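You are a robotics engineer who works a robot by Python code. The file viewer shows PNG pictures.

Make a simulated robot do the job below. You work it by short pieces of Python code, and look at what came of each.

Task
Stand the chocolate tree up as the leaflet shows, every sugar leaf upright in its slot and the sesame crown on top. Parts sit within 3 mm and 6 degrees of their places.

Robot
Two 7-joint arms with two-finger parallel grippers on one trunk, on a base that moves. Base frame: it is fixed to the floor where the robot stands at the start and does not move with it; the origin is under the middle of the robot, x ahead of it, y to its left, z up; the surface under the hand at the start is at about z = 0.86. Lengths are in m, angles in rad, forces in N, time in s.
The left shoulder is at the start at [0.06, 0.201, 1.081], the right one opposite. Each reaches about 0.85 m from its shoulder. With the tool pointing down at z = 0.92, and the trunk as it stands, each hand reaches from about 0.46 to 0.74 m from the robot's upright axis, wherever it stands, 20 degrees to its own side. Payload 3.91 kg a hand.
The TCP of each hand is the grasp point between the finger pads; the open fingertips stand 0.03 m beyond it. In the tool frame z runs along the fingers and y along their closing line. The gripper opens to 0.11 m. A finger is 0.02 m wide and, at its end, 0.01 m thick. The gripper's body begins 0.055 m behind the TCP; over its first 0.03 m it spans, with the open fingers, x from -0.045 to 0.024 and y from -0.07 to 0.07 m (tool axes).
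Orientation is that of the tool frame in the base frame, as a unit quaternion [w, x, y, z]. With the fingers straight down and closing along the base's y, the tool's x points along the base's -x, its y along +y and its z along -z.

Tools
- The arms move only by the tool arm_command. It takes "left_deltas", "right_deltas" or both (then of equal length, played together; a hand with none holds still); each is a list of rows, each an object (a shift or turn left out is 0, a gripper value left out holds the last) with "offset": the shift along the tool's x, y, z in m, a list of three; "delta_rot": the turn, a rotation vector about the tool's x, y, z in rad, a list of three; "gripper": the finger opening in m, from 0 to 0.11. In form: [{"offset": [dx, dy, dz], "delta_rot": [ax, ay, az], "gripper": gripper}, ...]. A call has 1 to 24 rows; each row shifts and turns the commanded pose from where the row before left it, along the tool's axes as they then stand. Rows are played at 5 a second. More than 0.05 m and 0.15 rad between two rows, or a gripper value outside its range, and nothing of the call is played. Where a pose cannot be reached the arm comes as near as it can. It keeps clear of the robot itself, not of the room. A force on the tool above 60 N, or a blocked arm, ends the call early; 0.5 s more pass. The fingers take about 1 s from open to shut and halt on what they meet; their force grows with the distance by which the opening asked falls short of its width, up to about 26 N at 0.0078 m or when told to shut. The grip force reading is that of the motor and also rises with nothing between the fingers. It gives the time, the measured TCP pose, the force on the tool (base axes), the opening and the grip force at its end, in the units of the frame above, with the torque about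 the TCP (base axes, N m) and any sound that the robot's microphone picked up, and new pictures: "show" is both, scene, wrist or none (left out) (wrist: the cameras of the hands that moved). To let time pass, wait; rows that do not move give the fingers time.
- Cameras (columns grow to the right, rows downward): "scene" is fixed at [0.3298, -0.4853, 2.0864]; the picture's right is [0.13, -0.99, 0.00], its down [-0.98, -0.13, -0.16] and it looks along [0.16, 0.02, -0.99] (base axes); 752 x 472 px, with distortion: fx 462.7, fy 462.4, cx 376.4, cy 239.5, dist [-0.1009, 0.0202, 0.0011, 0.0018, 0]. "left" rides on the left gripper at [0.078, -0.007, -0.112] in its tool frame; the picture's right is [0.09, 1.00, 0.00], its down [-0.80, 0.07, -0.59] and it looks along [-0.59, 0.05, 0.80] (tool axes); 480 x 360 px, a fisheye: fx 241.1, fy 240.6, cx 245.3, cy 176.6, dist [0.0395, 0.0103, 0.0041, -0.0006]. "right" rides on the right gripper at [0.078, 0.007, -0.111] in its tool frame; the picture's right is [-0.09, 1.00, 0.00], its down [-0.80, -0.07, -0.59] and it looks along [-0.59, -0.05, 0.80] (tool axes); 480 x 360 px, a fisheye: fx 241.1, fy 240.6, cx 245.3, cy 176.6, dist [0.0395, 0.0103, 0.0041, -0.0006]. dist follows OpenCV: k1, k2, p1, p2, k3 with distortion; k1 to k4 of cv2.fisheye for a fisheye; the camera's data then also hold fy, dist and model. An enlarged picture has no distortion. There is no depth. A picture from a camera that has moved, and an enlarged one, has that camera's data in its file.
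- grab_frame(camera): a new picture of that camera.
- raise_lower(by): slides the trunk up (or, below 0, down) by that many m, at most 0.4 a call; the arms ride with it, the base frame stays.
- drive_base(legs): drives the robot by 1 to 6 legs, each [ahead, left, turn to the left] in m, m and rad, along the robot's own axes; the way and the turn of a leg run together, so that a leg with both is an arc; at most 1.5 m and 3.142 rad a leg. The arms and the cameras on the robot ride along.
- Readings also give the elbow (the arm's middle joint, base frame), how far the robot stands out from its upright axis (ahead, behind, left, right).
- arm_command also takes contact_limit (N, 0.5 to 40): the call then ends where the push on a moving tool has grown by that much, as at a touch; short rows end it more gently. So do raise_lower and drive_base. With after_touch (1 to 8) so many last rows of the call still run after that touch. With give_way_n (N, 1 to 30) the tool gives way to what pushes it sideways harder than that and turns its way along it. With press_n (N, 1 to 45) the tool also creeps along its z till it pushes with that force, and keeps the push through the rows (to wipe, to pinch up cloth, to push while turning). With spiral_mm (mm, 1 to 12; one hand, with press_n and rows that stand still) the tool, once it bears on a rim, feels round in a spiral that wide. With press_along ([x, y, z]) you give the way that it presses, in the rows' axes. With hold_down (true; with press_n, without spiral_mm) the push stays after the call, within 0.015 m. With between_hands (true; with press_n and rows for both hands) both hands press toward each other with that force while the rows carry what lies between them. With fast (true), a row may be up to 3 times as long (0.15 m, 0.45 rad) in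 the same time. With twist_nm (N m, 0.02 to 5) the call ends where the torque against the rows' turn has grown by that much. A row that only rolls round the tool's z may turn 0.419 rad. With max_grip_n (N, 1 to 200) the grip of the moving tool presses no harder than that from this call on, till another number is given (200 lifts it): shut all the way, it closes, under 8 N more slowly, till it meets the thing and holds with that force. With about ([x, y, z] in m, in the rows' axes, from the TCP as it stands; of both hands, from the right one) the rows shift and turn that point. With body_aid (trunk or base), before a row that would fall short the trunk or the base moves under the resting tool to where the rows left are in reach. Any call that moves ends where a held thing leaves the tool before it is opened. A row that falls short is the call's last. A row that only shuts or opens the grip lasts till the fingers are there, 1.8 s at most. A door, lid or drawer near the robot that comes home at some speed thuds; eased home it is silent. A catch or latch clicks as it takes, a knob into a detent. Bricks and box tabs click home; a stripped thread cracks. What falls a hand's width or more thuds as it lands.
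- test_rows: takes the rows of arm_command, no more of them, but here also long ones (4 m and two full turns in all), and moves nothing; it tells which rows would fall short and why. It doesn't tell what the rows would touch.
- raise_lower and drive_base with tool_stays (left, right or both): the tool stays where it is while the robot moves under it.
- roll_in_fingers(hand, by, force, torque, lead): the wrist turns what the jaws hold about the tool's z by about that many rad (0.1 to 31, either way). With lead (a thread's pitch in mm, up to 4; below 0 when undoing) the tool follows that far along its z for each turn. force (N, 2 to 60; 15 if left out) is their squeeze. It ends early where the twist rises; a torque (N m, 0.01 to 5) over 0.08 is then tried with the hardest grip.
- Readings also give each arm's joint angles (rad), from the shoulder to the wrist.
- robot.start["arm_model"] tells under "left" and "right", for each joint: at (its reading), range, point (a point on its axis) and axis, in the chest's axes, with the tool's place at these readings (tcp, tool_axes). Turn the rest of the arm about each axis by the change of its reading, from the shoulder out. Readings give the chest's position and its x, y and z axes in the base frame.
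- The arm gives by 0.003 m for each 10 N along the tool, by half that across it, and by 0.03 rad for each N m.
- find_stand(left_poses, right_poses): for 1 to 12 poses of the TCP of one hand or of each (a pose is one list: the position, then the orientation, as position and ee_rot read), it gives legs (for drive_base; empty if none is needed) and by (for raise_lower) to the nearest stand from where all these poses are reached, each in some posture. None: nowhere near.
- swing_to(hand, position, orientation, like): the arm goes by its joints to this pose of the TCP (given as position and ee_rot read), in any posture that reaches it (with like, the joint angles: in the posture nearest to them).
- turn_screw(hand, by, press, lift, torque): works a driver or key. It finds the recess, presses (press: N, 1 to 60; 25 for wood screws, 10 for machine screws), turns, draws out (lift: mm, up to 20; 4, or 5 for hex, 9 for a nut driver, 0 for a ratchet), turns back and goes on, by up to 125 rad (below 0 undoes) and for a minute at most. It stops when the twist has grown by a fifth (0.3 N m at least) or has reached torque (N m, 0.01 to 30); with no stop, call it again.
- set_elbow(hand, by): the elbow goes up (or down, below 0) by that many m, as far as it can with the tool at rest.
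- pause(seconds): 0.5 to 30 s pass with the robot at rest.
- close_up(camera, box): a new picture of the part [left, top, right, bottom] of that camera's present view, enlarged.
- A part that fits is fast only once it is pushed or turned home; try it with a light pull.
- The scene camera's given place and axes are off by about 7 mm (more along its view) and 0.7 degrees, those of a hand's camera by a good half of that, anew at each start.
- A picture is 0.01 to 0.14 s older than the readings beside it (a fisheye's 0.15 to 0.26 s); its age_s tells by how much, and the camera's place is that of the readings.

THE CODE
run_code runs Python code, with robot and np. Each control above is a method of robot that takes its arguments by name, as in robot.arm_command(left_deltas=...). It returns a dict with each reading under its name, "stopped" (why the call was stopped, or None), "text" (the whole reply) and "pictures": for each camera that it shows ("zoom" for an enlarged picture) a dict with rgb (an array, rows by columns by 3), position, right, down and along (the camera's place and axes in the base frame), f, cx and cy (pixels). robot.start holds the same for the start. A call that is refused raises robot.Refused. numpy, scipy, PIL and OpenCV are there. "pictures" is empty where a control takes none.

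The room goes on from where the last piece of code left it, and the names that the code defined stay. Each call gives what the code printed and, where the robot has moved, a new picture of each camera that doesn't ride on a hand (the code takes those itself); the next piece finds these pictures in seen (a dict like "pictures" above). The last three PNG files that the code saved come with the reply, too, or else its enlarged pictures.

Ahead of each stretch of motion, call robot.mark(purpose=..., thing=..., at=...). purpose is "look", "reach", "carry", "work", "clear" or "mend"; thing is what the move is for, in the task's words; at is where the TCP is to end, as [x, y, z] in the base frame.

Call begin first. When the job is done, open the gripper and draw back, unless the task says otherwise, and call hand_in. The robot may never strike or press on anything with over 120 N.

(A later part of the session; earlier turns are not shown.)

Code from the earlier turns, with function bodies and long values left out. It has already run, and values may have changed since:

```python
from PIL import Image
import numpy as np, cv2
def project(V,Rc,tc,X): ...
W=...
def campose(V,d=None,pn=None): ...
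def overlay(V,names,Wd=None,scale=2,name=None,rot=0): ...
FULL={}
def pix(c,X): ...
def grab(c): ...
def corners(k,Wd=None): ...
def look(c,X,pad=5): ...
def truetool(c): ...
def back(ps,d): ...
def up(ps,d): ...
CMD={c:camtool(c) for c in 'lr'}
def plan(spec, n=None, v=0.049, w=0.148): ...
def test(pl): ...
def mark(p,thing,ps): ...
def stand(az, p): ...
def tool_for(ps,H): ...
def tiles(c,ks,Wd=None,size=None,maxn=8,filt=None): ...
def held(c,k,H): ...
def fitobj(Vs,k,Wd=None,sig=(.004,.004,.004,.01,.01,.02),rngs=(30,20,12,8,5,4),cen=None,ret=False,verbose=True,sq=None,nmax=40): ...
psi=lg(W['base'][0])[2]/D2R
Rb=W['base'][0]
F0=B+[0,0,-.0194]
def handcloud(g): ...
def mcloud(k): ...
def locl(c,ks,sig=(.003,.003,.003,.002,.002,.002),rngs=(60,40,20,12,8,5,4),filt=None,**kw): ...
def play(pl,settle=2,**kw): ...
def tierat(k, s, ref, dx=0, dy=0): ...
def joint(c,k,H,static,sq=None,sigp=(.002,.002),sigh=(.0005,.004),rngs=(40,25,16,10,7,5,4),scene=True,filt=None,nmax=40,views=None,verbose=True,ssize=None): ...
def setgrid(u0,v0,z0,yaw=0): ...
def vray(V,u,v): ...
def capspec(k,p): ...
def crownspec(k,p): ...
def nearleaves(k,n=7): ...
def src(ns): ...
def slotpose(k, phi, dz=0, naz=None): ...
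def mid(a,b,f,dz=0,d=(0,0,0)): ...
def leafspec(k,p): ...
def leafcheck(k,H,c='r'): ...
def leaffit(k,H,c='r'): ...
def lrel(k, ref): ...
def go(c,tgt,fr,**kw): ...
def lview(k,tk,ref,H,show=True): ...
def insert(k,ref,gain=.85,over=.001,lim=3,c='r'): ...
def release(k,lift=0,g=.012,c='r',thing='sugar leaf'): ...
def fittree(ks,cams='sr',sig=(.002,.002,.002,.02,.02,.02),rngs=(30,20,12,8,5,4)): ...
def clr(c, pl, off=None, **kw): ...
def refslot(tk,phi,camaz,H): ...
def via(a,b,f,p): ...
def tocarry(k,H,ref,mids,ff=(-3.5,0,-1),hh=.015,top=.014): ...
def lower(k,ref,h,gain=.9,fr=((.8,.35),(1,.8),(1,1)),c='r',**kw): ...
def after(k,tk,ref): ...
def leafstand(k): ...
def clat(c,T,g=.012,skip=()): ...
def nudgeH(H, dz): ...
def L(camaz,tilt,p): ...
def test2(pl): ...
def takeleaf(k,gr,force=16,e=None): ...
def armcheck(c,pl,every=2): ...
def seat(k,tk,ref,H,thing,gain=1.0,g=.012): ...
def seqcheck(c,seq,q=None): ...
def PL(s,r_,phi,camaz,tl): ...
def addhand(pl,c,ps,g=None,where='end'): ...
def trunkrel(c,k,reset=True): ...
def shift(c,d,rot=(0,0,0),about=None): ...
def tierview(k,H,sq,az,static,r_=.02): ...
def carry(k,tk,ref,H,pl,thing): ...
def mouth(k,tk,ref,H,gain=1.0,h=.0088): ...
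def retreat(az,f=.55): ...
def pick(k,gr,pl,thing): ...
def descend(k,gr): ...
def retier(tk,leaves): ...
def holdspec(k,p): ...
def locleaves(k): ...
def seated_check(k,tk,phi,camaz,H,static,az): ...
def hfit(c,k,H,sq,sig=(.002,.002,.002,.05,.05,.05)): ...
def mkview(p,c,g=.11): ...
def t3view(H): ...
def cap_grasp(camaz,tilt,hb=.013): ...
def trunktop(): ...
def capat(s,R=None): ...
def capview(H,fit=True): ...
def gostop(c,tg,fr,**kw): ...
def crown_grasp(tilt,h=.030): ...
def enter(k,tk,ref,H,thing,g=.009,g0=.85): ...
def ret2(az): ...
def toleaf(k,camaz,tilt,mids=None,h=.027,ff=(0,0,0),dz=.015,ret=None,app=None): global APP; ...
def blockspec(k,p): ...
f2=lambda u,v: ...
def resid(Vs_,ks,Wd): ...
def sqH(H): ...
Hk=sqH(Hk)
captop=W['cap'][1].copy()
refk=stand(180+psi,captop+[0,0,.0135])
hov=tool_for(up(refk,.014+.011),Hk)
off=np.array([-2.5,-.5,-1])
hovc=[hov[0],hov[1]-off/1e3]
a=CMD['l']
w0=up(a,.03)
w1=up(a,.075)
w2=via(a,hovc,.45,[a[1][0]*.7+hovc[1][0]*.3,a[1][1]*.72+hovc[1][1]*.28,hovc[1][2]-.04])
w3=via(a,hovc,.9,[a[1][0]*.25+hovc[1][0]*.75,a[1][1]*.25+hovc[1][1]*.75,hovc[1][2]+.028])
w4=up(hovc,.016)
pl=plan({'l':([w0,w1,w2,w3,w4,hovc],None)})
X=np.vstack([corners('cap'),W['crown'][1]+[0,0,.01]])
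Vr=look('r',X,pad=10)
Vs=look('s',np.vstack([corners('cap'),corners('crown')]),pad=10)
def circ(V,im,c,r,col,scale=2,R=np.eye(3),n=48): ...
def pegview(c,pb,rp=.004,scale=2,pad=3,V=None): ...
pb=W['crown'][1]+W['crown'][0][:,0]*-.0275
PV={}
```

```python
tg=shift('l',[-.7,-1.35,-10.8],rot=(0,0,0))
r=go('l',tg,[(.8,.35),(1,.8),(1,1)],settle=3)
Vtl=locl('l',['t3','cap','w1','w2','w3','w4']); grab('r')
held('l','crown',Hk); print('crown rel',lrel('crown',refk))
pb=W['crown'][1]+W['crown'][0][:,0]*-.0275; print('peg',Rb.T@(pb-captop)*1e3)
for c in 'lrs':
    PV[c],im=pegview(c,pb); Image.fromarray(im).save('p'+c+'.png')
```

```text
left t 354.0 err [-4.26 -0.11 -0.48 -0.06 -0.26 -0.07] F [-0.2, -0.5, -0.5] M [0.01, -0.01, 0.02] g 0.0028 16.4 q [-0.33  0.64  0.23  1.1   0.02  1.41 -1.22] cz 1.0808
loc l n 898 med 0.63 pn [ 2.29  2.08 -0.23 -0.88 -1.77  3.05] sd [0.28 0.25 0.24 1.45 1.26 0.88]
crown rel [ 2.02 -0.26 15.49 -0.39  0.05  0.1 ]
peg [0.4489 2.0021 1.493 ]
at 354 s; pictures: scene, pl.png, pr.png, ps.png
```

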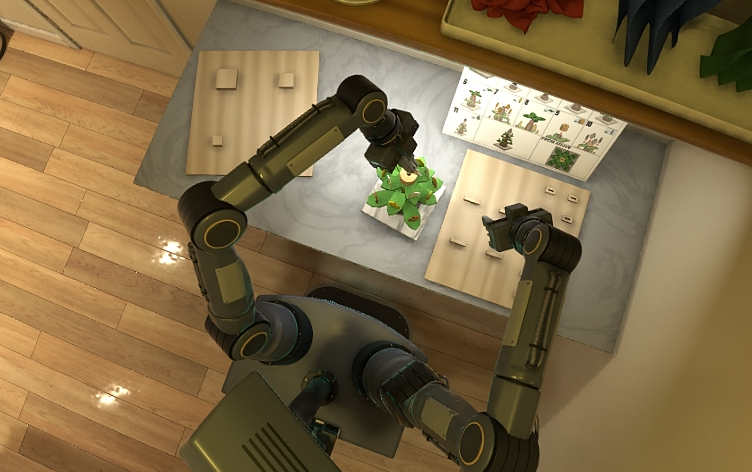

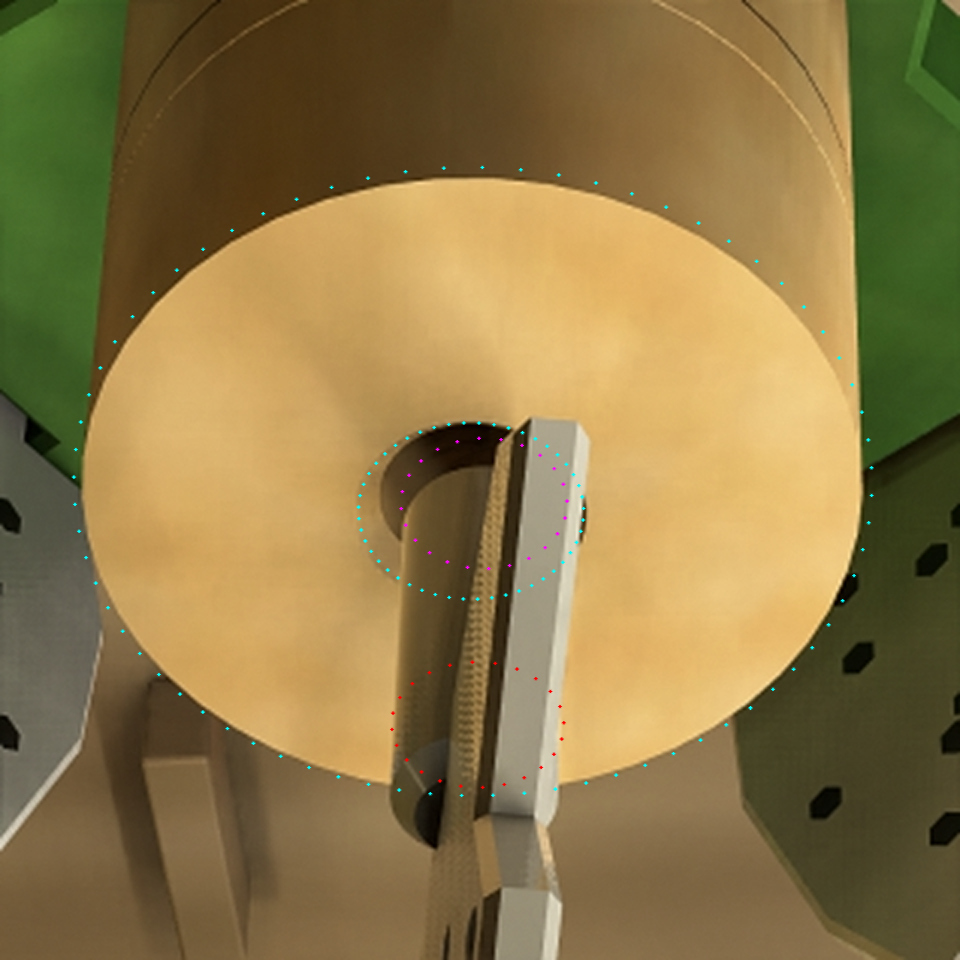

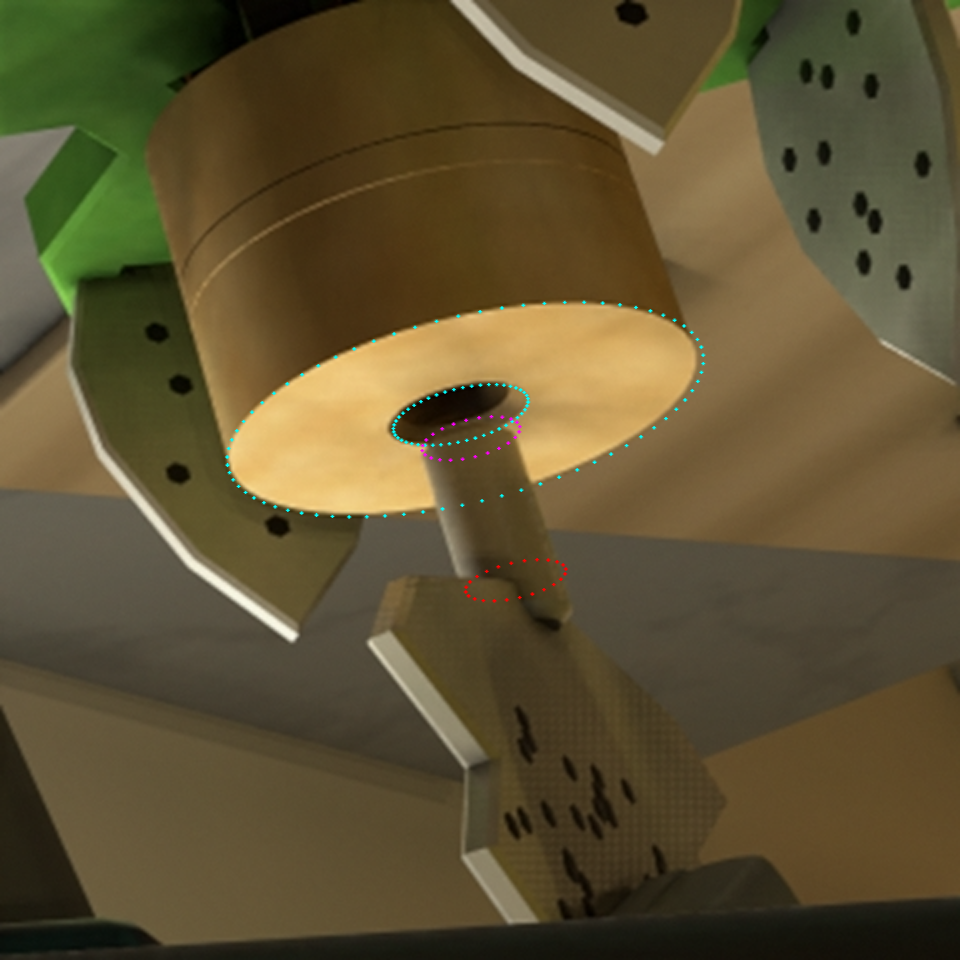

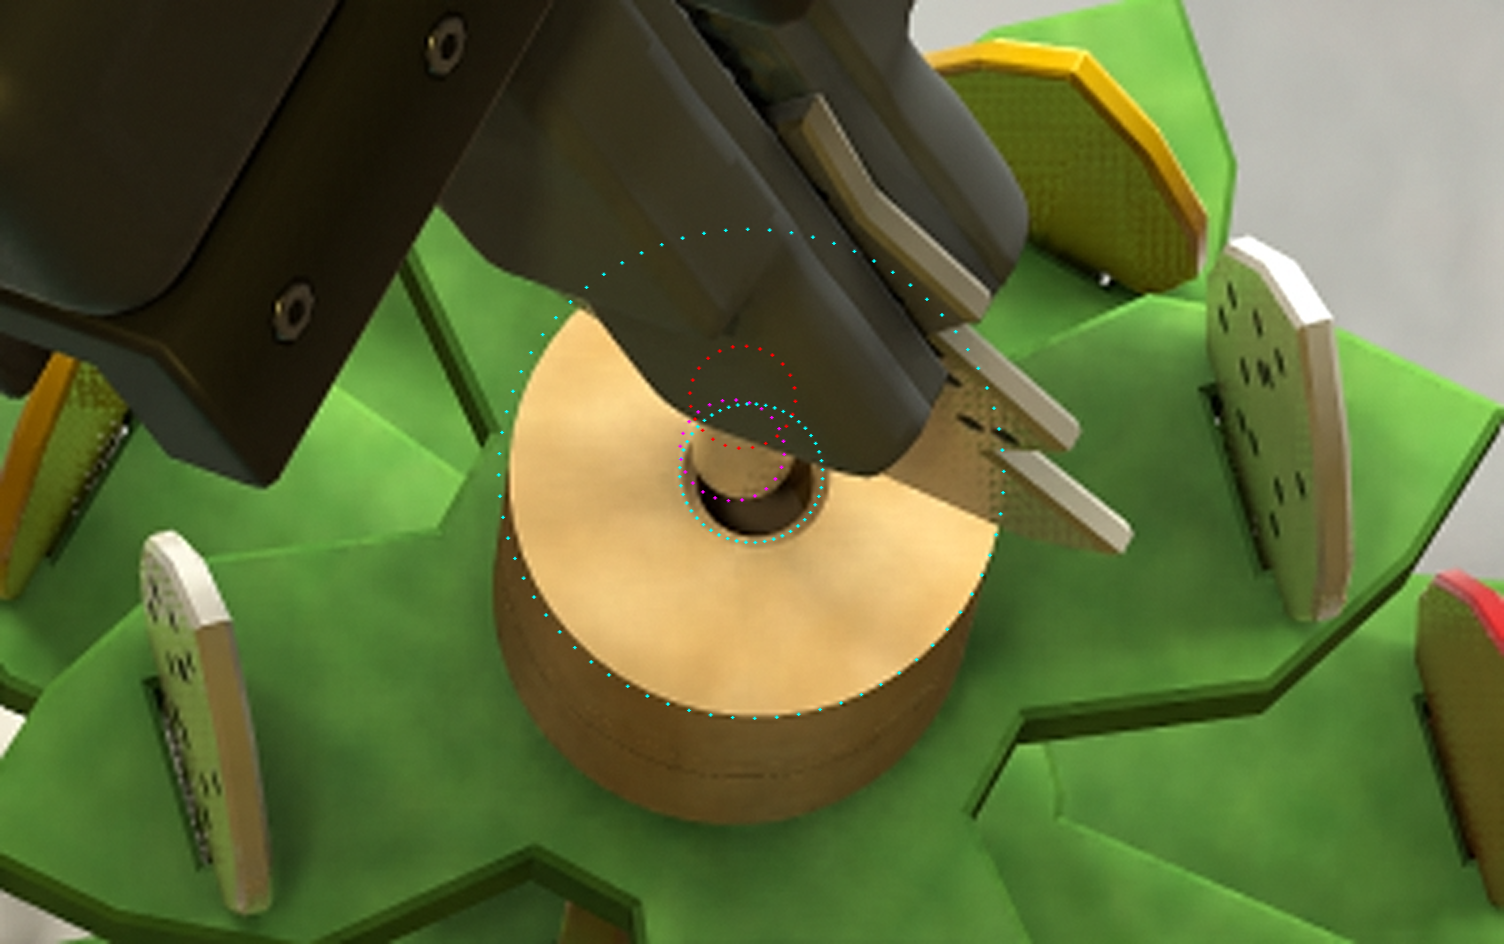

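```python
tg=shift('l',[-.45,-1.5,-14.6])
r=gostop('l',tg,[(.8,.06),(1,.16),(1,.35),(1,.6),(1,.82),(1,.95),(1,1)],settle=3,contact_limit=3)
Vtl=locl('l',['t3','w1','w2','w3','w4']); grab('r')
held('l','crown',Hk); print('crown rel',lrel('crown',refk))
pb=W['crown'][1]+W['crown'][0][:,0]*-.0275; print('peg',Rb.T@(pb-captop)*1e3)
for c in 'lrs':
    PV[c],im=pegview(c,pb+[0,0,.014]); Image.fromarray(im).save('p'+c+'.png')
```

```text
left t 356.2 err [-6.26  0.5  -0.36 -0.11 -0.24 -0.01] F [-0.4, 0.0, 0.2] M [-0.03, 0.03, 0.0] g 0.0028 16.5 q [-0.32  0.64  0.23  1.15  0.02  1.36 -1.23] cz 1.0808
mean F [0.39, 0.07, -0.18]
loc l n 818 med 0.61 pn [ 3.42  1.25 -0.34 -0.35 -2.04  2.48] sd [0.24 0.22 0.24 1.43 1.18 0.85]
crown rel [ 0.17  1.07  0.83 -0.39  0.07  0.13]
peg [ -0.8819   0.1396 -13.1667]
at 356 s; pictures: scene, pl.png, pr.png, ps.png
```

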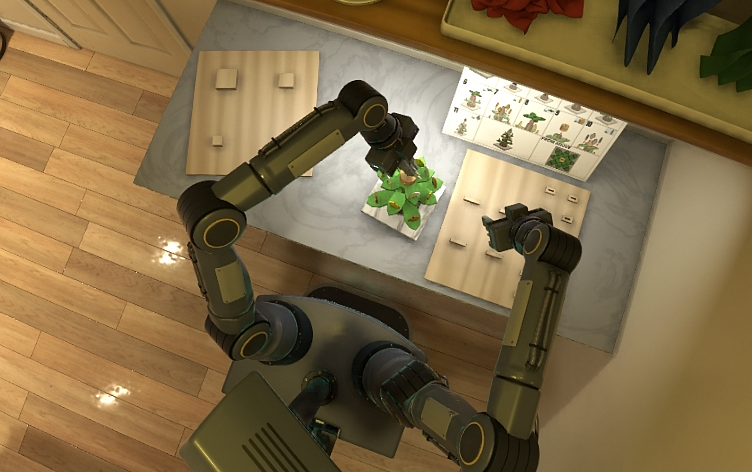

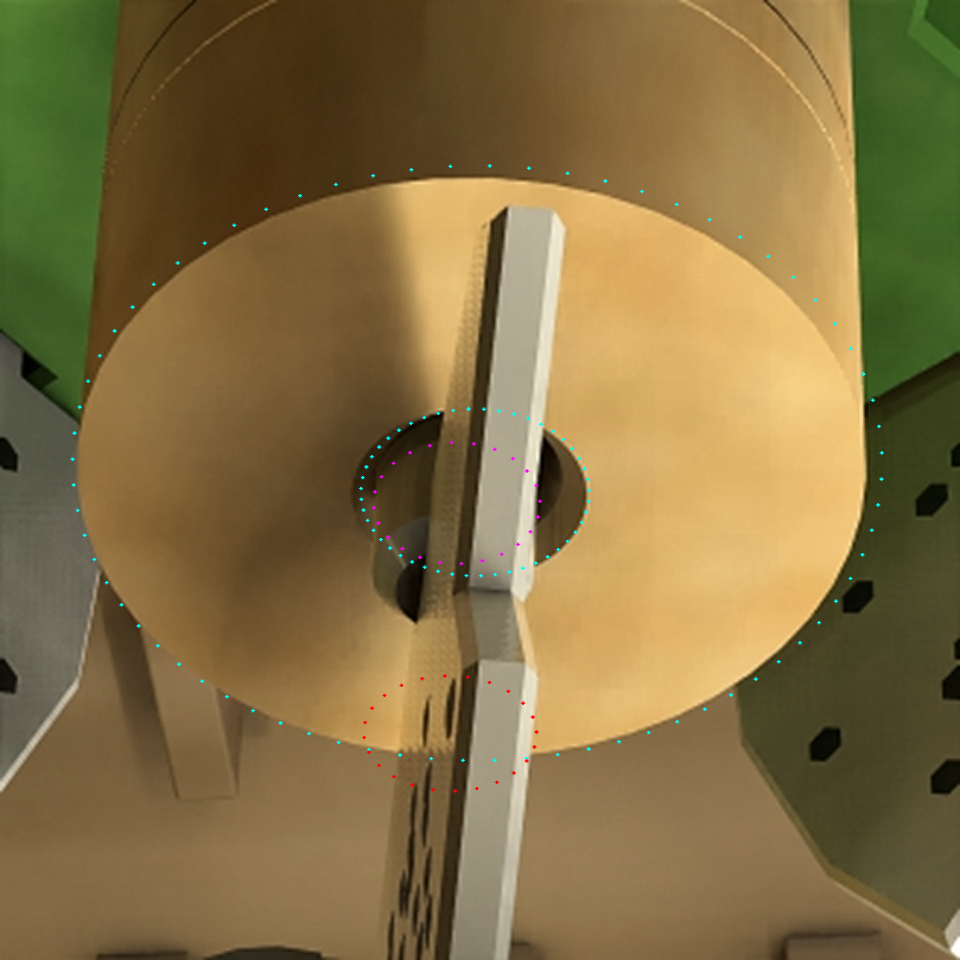

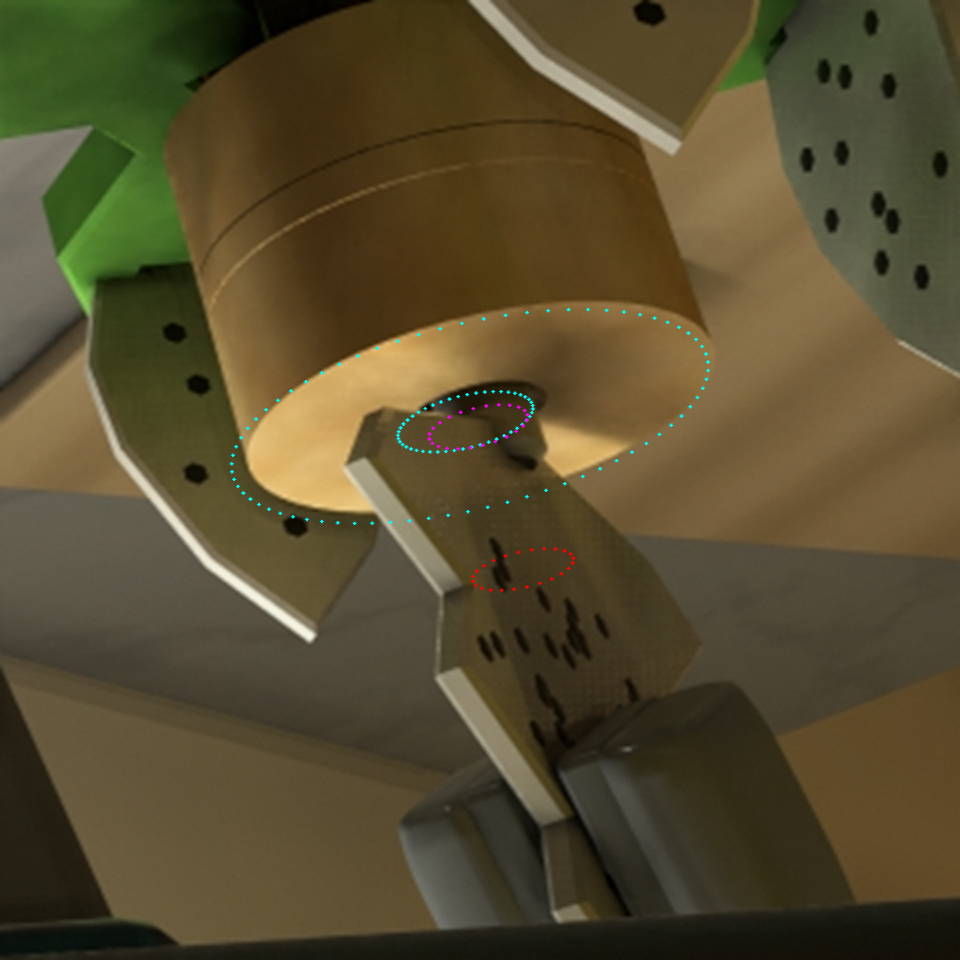

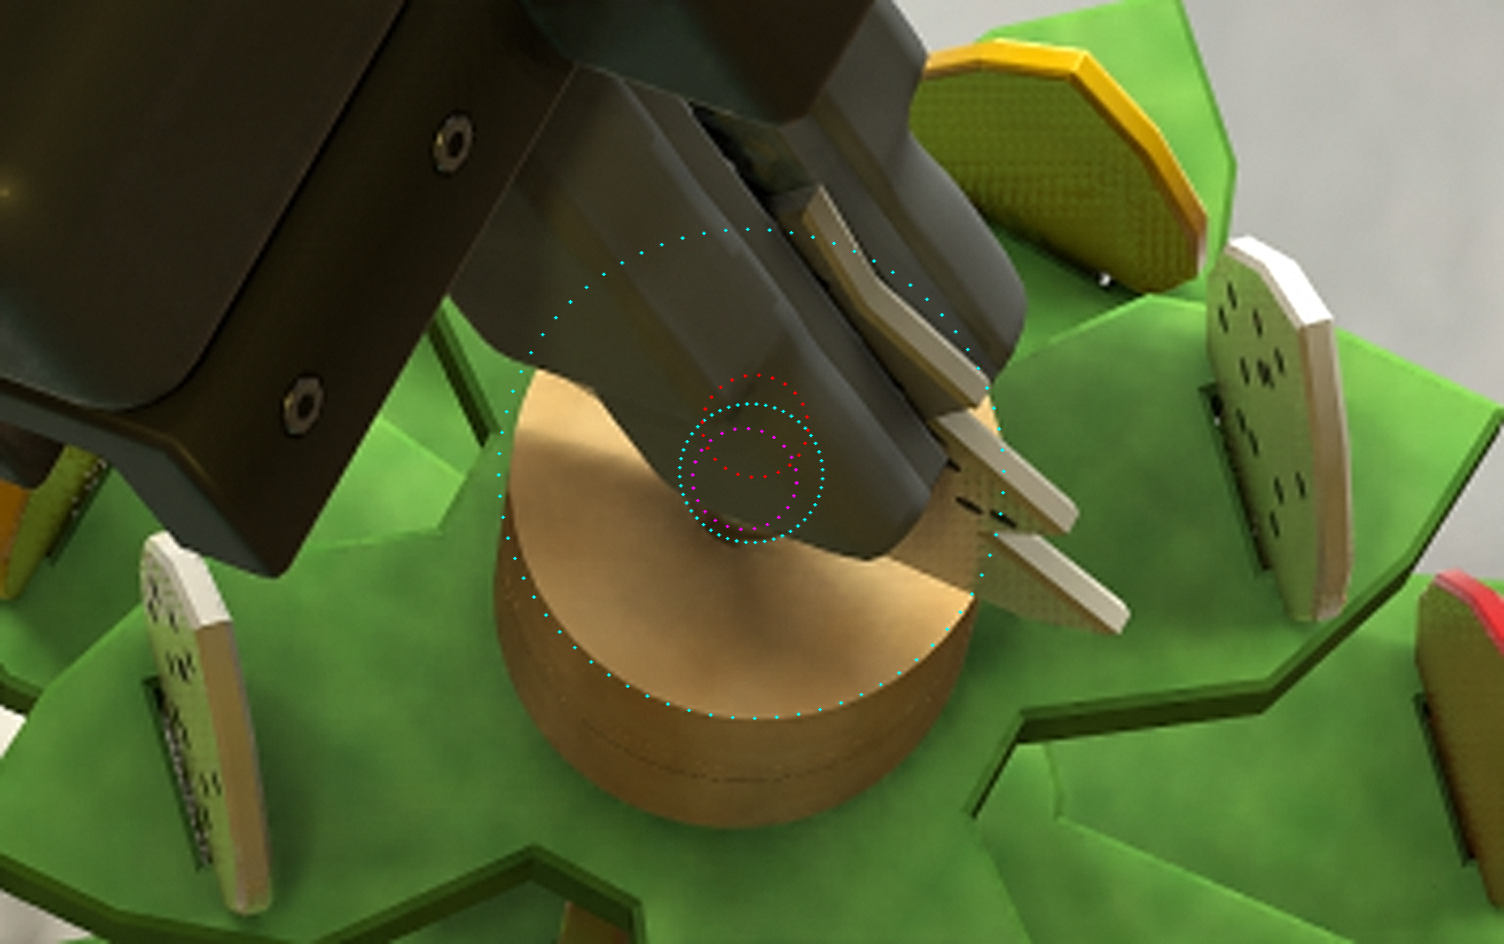

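```python
mark('work','sesame crown',tool_for(refk,Hk))
tg=shift('l',[.5,0,-3.0])
r=gostop('l',tg,[(.5,.2),(1,.4),(1,.55),(1,.7),(1,.85),(1,1)],settle=3,contact_limit=2)
print(r['text'][:600])
Vtl=locl('l',['t3','w1','w2','w3','w4']); Vtr=locl('r',['t3','w1','w2','w3','w4'])
held('l','crown',Hk); print('crown rel',lrel('crown',refk))
pb=W['crown'][1]+W['crown'][0][:,0]*-.0275; print('peg',Rb.T@(pb-captop)*1e3)
for c in 'lr':
    PV[c]=look(c,np.vstack([corners('cap'),W['crown'][1]+[0,0,.03]]),pad=8); overlay(PV[c],['cap','crown'],rot=2,name='p'+c)
```

```text
left t 358.1 err [-6.01  1.26  0.99 -0.08 -0.14 -0.07] F [0.4, 0.0, -0.4] M [0.02, -0.06, -0.02] g 0.0028 15.8 q [-0.32  0.64  0.23  1.15  0.02  1.36 -1.23] cz 1.0808
STOP ["stopped in row 7 (left hand): the force on the tool changed by as much as was asked; the commanded pose now lies on the row's line, as far along as the tool got"]
mean F None
time_s: 358.1
left_position: [0.6188, -0.5018, 1.1686]
left_ee_rot: [0.137, 0.805, 0.541, -0.201]
left_ft_force: [0.4, 0.0, -0.4]
left_moment: [0.02, -0.06, -0.02]
left_grip_width: 0.0028
left_grasp_force: 15.8
left_joint angles: [-0.316, 0.641, 0.227, 1.147, 0.021, 1.365, -1.229]
left_elbow: [0.435, -0.1897, 1.3577]
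right_position: [0.5229, -0.7069, 1.1877]
right_ee_rot: [0.211, -0.193, 0.957, 0.045]
right_ft_force: [-0.1, -1.0, 0.4]
right_moment: [0.03, 0.0, 0.0]
right_grip_width: 0.0502
right_grasp_force: 0.1
right_joint angles: [-0.927, 0.058, -0.941, 1.63, -0.033, 1.126, -0.679]
right_elb
loc l n 807 med 0.51 pn [ 3.25  0.97  0.3  -0.55 -1.41  2.91] sd [0.25 0.22 0.24 1.44 1.21 0.85]
loc r n 784 med 0.74 pn [ 1.11 -1.69  0.75 -0.13  1.37  2.06] sd [0.52 0.5  0.62 1.58 1.56 1.29]
crown rel [ 0.65  0.66 -0.15 -0.25  0.07  0.09]
peg [ -0.5455   0.6139 -14.1463]
at 358 s; pictures: scene, pl.png, pr.png
```

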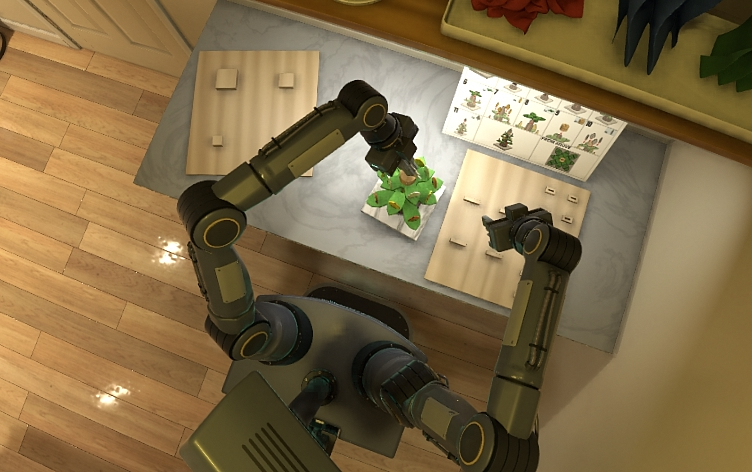

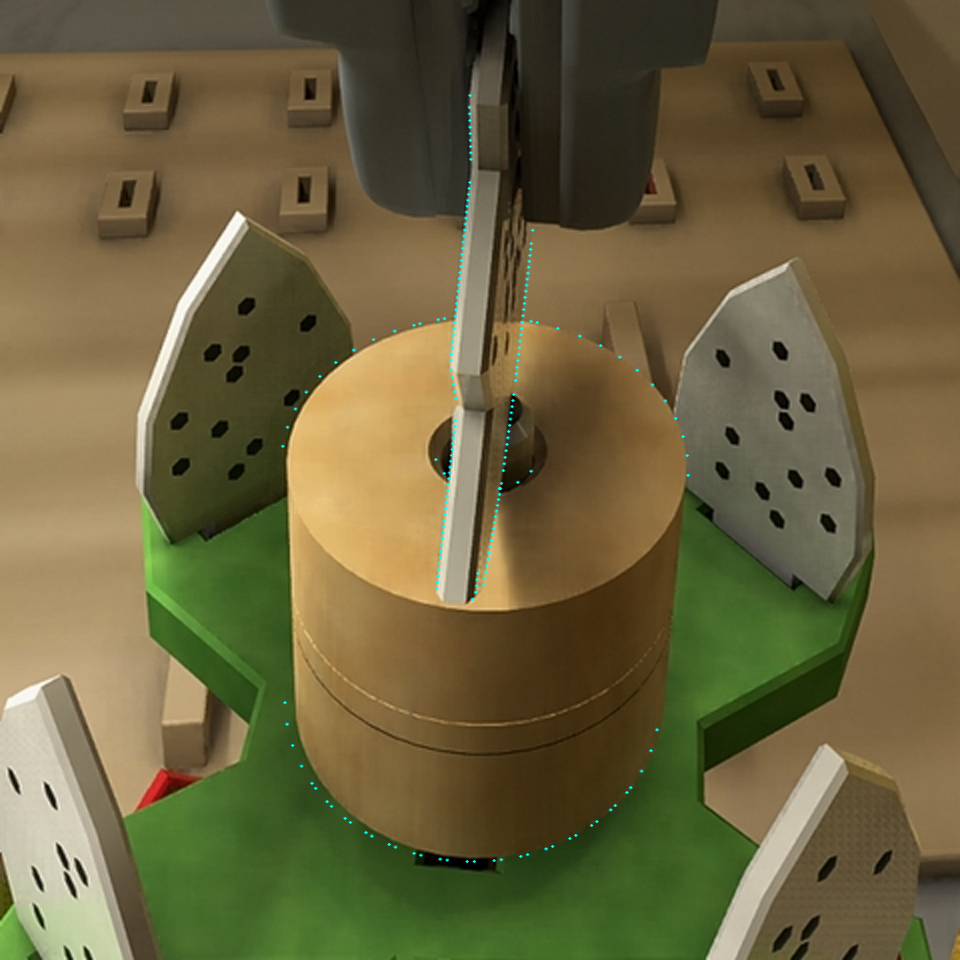

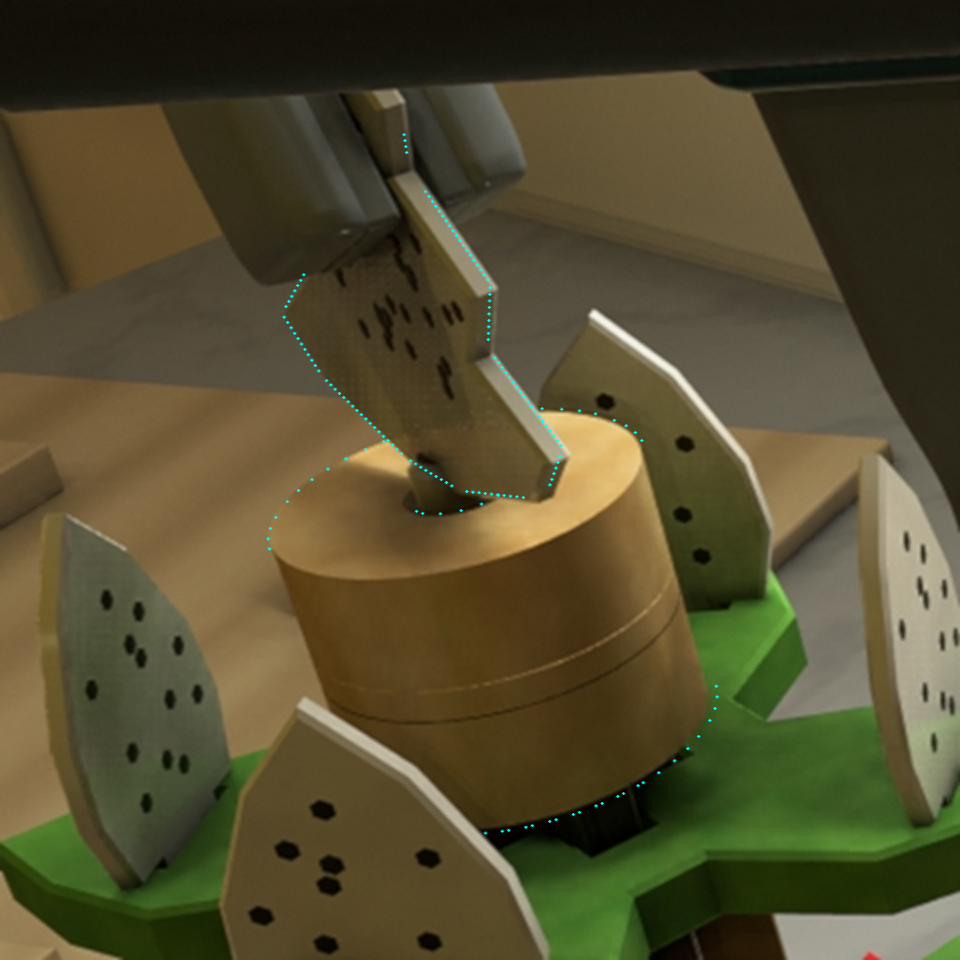

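```python
ims=[]
for k in ['hr1','hr2','hr3','hr4','hw1','hw2','hw3','hw4','hy1','hy2','hy3','hy4']:
    print(k,W[k][1].round(3),pix('l',W[k][1][None]).round(0),pix('r',W[k][1][None]).round(0),pix('s',W[k][1][None]).round(0))
V=PV['l']; o,d=vray(V,(959-650)/2,(959-182)/2); P=o+d*((.872-o[2])/d[2]); print(P)
for c in 'lrs':
    try:
        X=P+np.array([[.03,.03,0],[-.03,-.03,0],[.03,-.03,0],[-.03,.03,0]]); Vv=look(c,X,pad=4); Image.fromarray(Vv['rgb']).resize((Vv['rgb'].shape[1]*2,Vv['rgb'].shape[0]*2),Image.BICUBIC).save('h'+c+'.png')
    except Exception as e: print(c,e)
```

```text
hr1 [ 0.869 -0.798  0.873] [[322. 147.]] [[77. 48.]] [[573. 199.]]
hr2 [ 0.749 -0.734  0.873] [[280. 133.]] [[122.  -1.]] [[538. 232.]]
hr3 [ 0.749 -0.799  0.873] [[279. 147.]] [[ 83. -12.]] [[561. 240.]]
hr4 [ 0.629 -0.734  0.873] [[232. 134.]] [[145. -77.]] [[525. 274.]]
hw1 [ 0.869 -0.733  0.873] [[327. 133.]] [[109.  57.]] [[551. 191.]]
hw2 [ 0.809 -0.799  0.873] [[301. 147.]] [[80. 20.]] [[567. 219.]]
hw3 [ 0.689 -0.799  0.873] [[257. 147.]] [[ 90. -50.]] [[555. 261.]]
hw4 [ 0.569 -0.734  0.873] [[209. 135.]] [[ 162. -122.]] [[519. 296.]]
hy1 [ 0.809 -0.734  0.873] [[303. 133.]] [[114.  30.]] [[545. 211.]]
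hy2 [ 0.689 -0.734  0.873] [[256. 134.]] [[131. -37.]] [[532. 253.]]
hy3 [ 0.629 -0.799  0.873] [[235. 148.]] [[ 99. -92.]] [[549. 282.]]
hy4 [ 0.569 -0.799  0.873] [[214. 148.]] [[ 113. -138.]] [[542. 304.]]
[ 0.6277 -0.7382  0.872 ]
r -47 is not a number from 0 to 360
at 358 s; pictures: hl.png, hs.png
```

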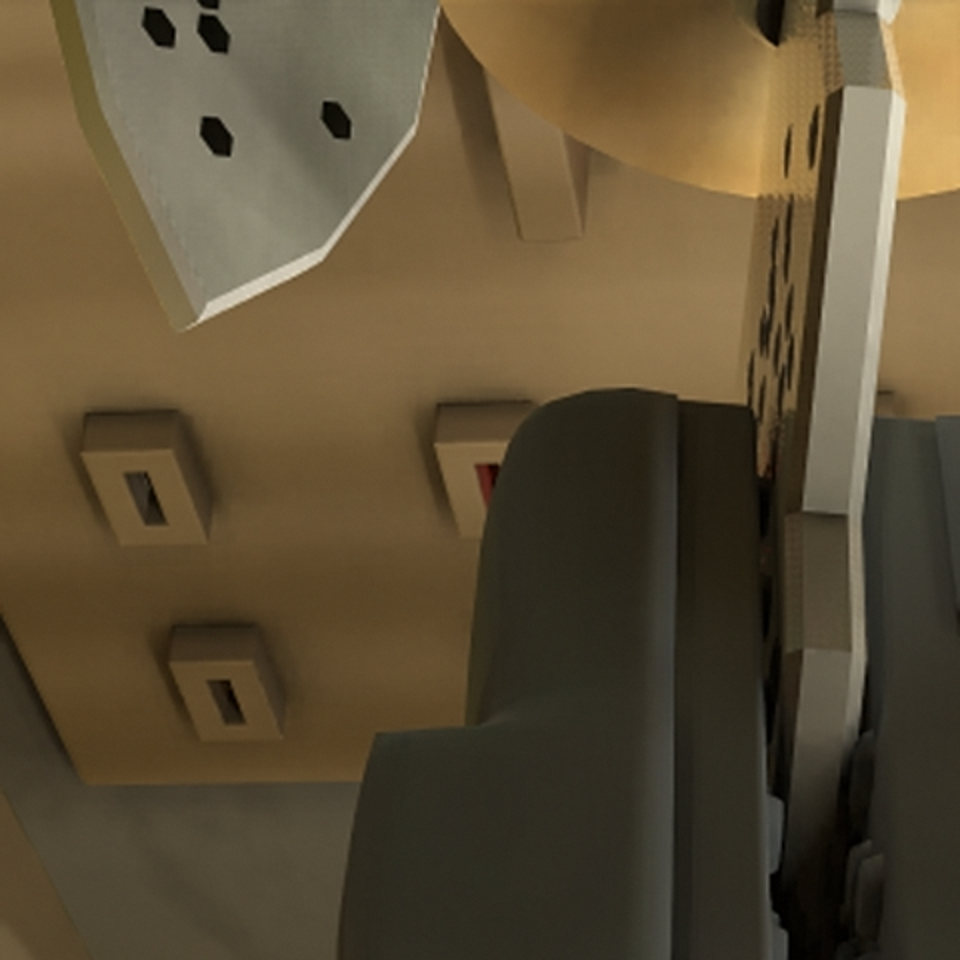

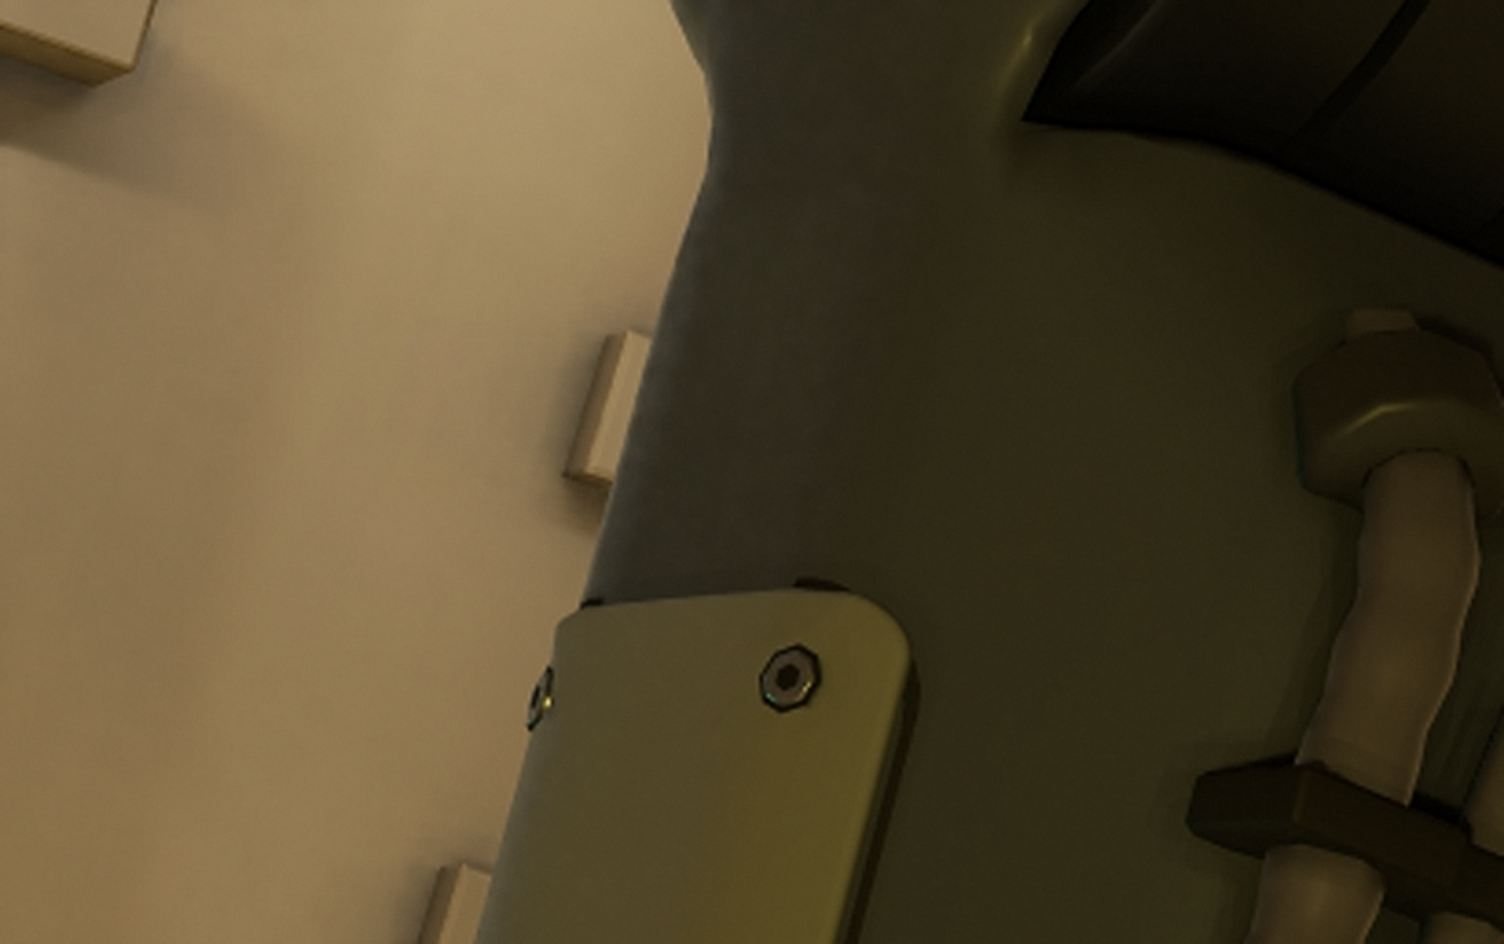

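```python
release('crown',lift=0,g=.016,c='l',thing='sesame crown')
Vtl=locl('l',['t3','w1','w2','w3','w4']); Vtr=locl('r',['t3','w1','w2','w3','w4']); grab('s')
Vc=tiles('l',['crown'],size=120)+tiles('r',['crown'])+tiles('s',['crown'])
W['crown']=fitobj(Vc,'crown',sig=(.003,.003,.003,.08,.08,.08),rngs=(50,35,20,12,8,5,4)); print(lrel('crown',refk))
for c in 'lrs':
    PV[c]=look(c,np.vstack([corners('cap'),corners('crown')]),pad=8); overlay(PV[c],['cap','crown'],rot=2 if c!='s' else 0,name='p'+c)
```

```text
released 358.9 0.0157 [-0.1, -0.2, -0.6] None
loc l n 799 med 0.57 pn [ 2.89  0.92  0.35 -0.76 -2.51  3.15] sd [0.25 0.23 0.24 1.46 1.24 0.86]
loc r n 784 med 0.75 pn [ 0.96 -1.71  0.85 -0.06  1.32  1.81] sd [0.52 0.5  0.62 1.59 1.56 1.28]
crown {'l': (311, 0.5), 'r': (81, 0.41), 's': (45, 0.33)} d [-0.  -0.7 -0.2] [-0.05  0.11  0.38] sd [0.04 0.11 0.11] [0.23 0.07 0.08] 
[-0.06  0.58 -0.34 -0.15  0.14  0.47]
at 359 s; pictures: scene, pl.png, pr.png, ps.png
```

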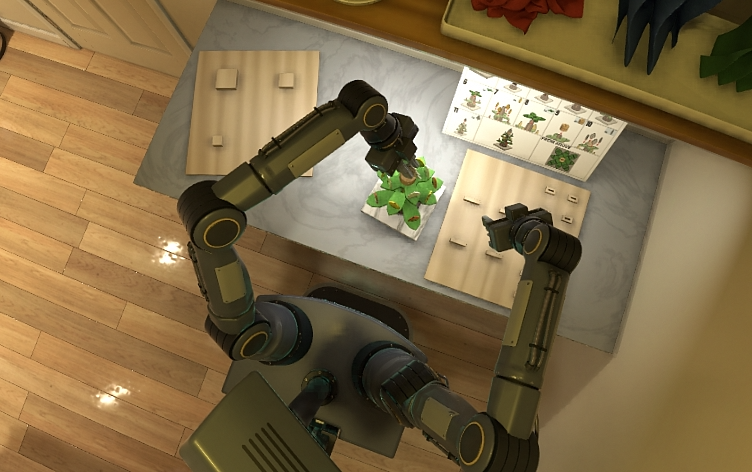

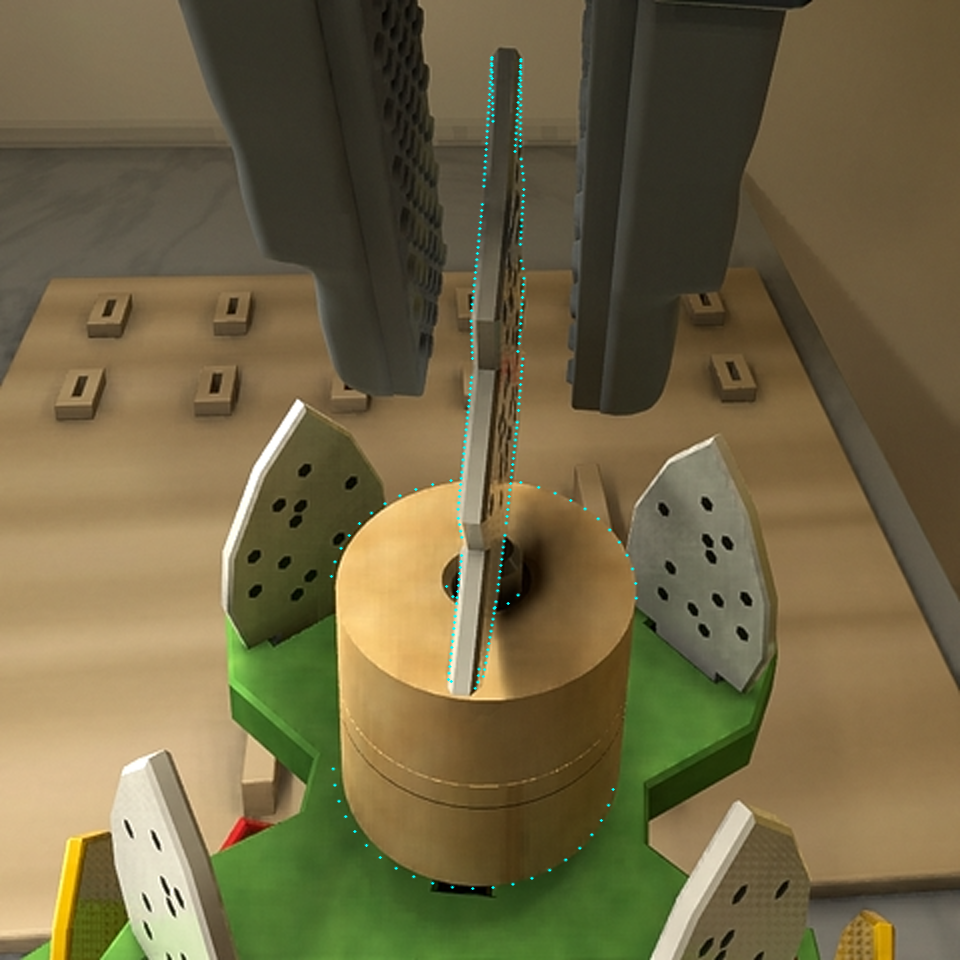

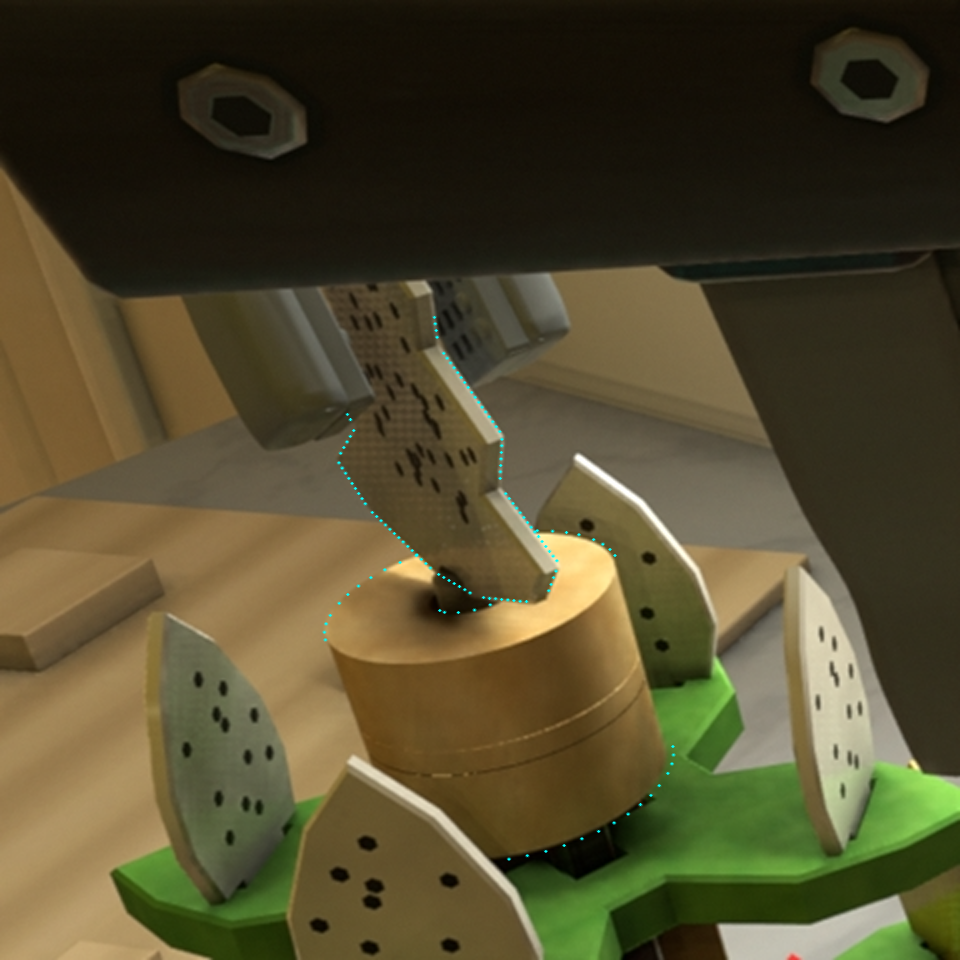

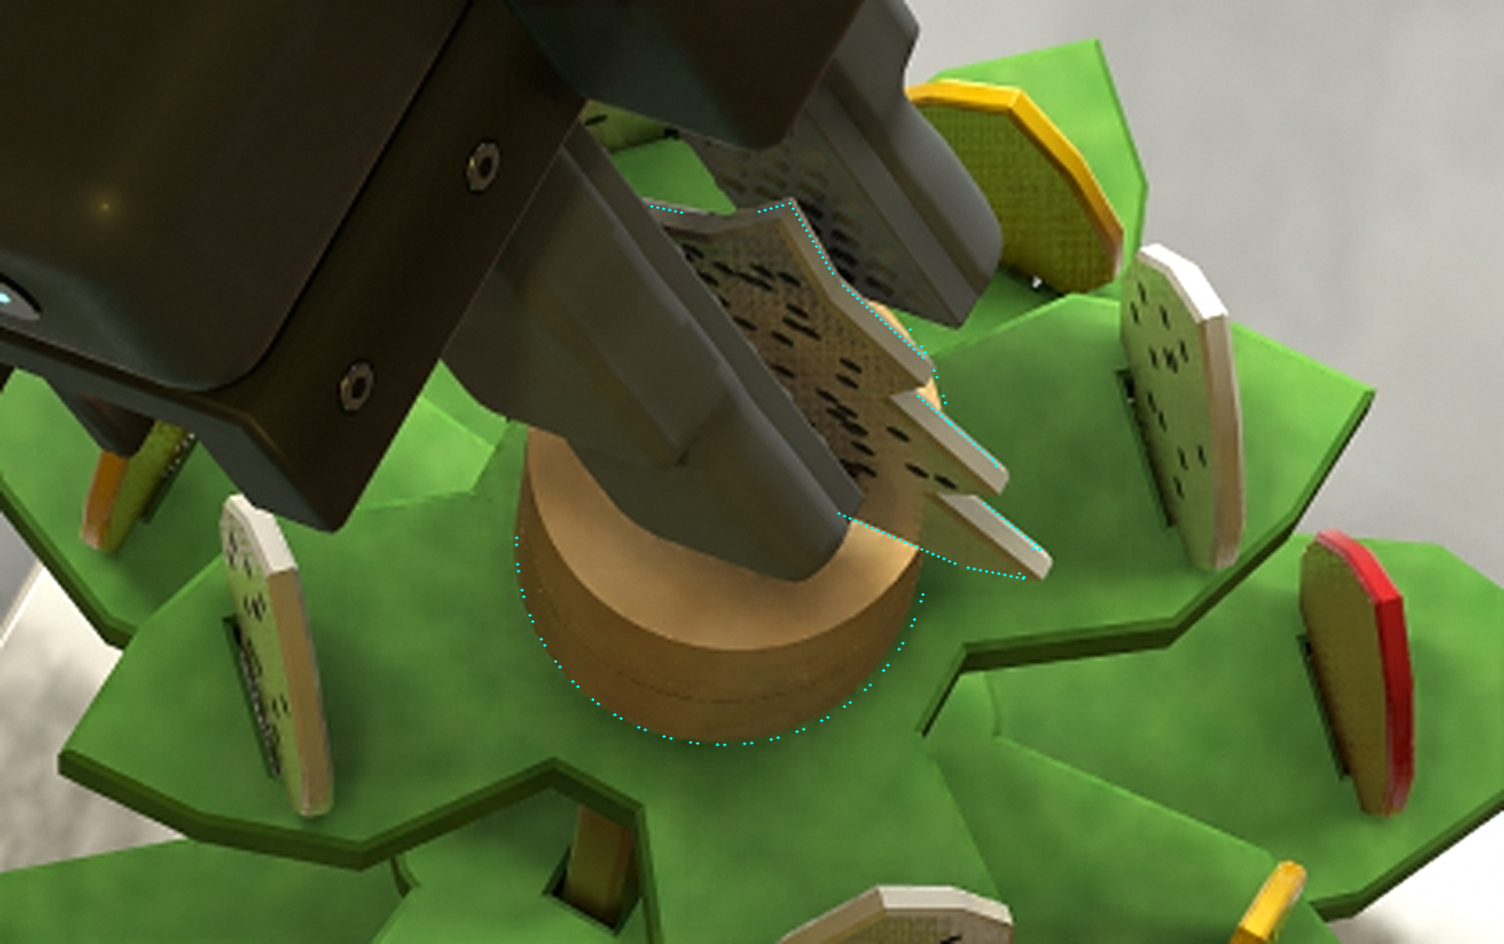

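```python
a=CMD['l']; w0=back(a,.03); w1=back(a,.06); 
d=Rb@np.array([0,1.,0]); w2=[a[0],w1[1]+d*.05+[0,0,.012]]; w3=[a[0],w1[1]+d*.14+[0,0,-.005]]
print(a[1],w1[1],w3[1])
pl=plan({'l':([w0,w1,w2,w3],.08,(.45,.95))})
test(pl); clr('l',pl,off=(truetool('l')[1]-a[1])*1e3); armcheck('l',pl); print(pl['l'][2])
```

```text
[ 0.7158 -0.3569  1.1673] [ 0.7206 -0.329   1.2202] [ 0.7441 -0.191   1.2152]
7 rows: every row is in reach
l 7 crown:5 crown:5 crown:30 - - - -
arm axis to tree 0.141 shelf 0.070 wall 0.742; joint margin 0.31 (j6) ikerr 0.0000 q [-0.06  0.58  0.2   0.92  0.04  1.7  -1.49] elbow [ 0.46 -0.04  1.35]
[0.016  0.016  0.016  0.0403 0.0653 0.08   0.08  ]
at 359 s; pictures: scene
```

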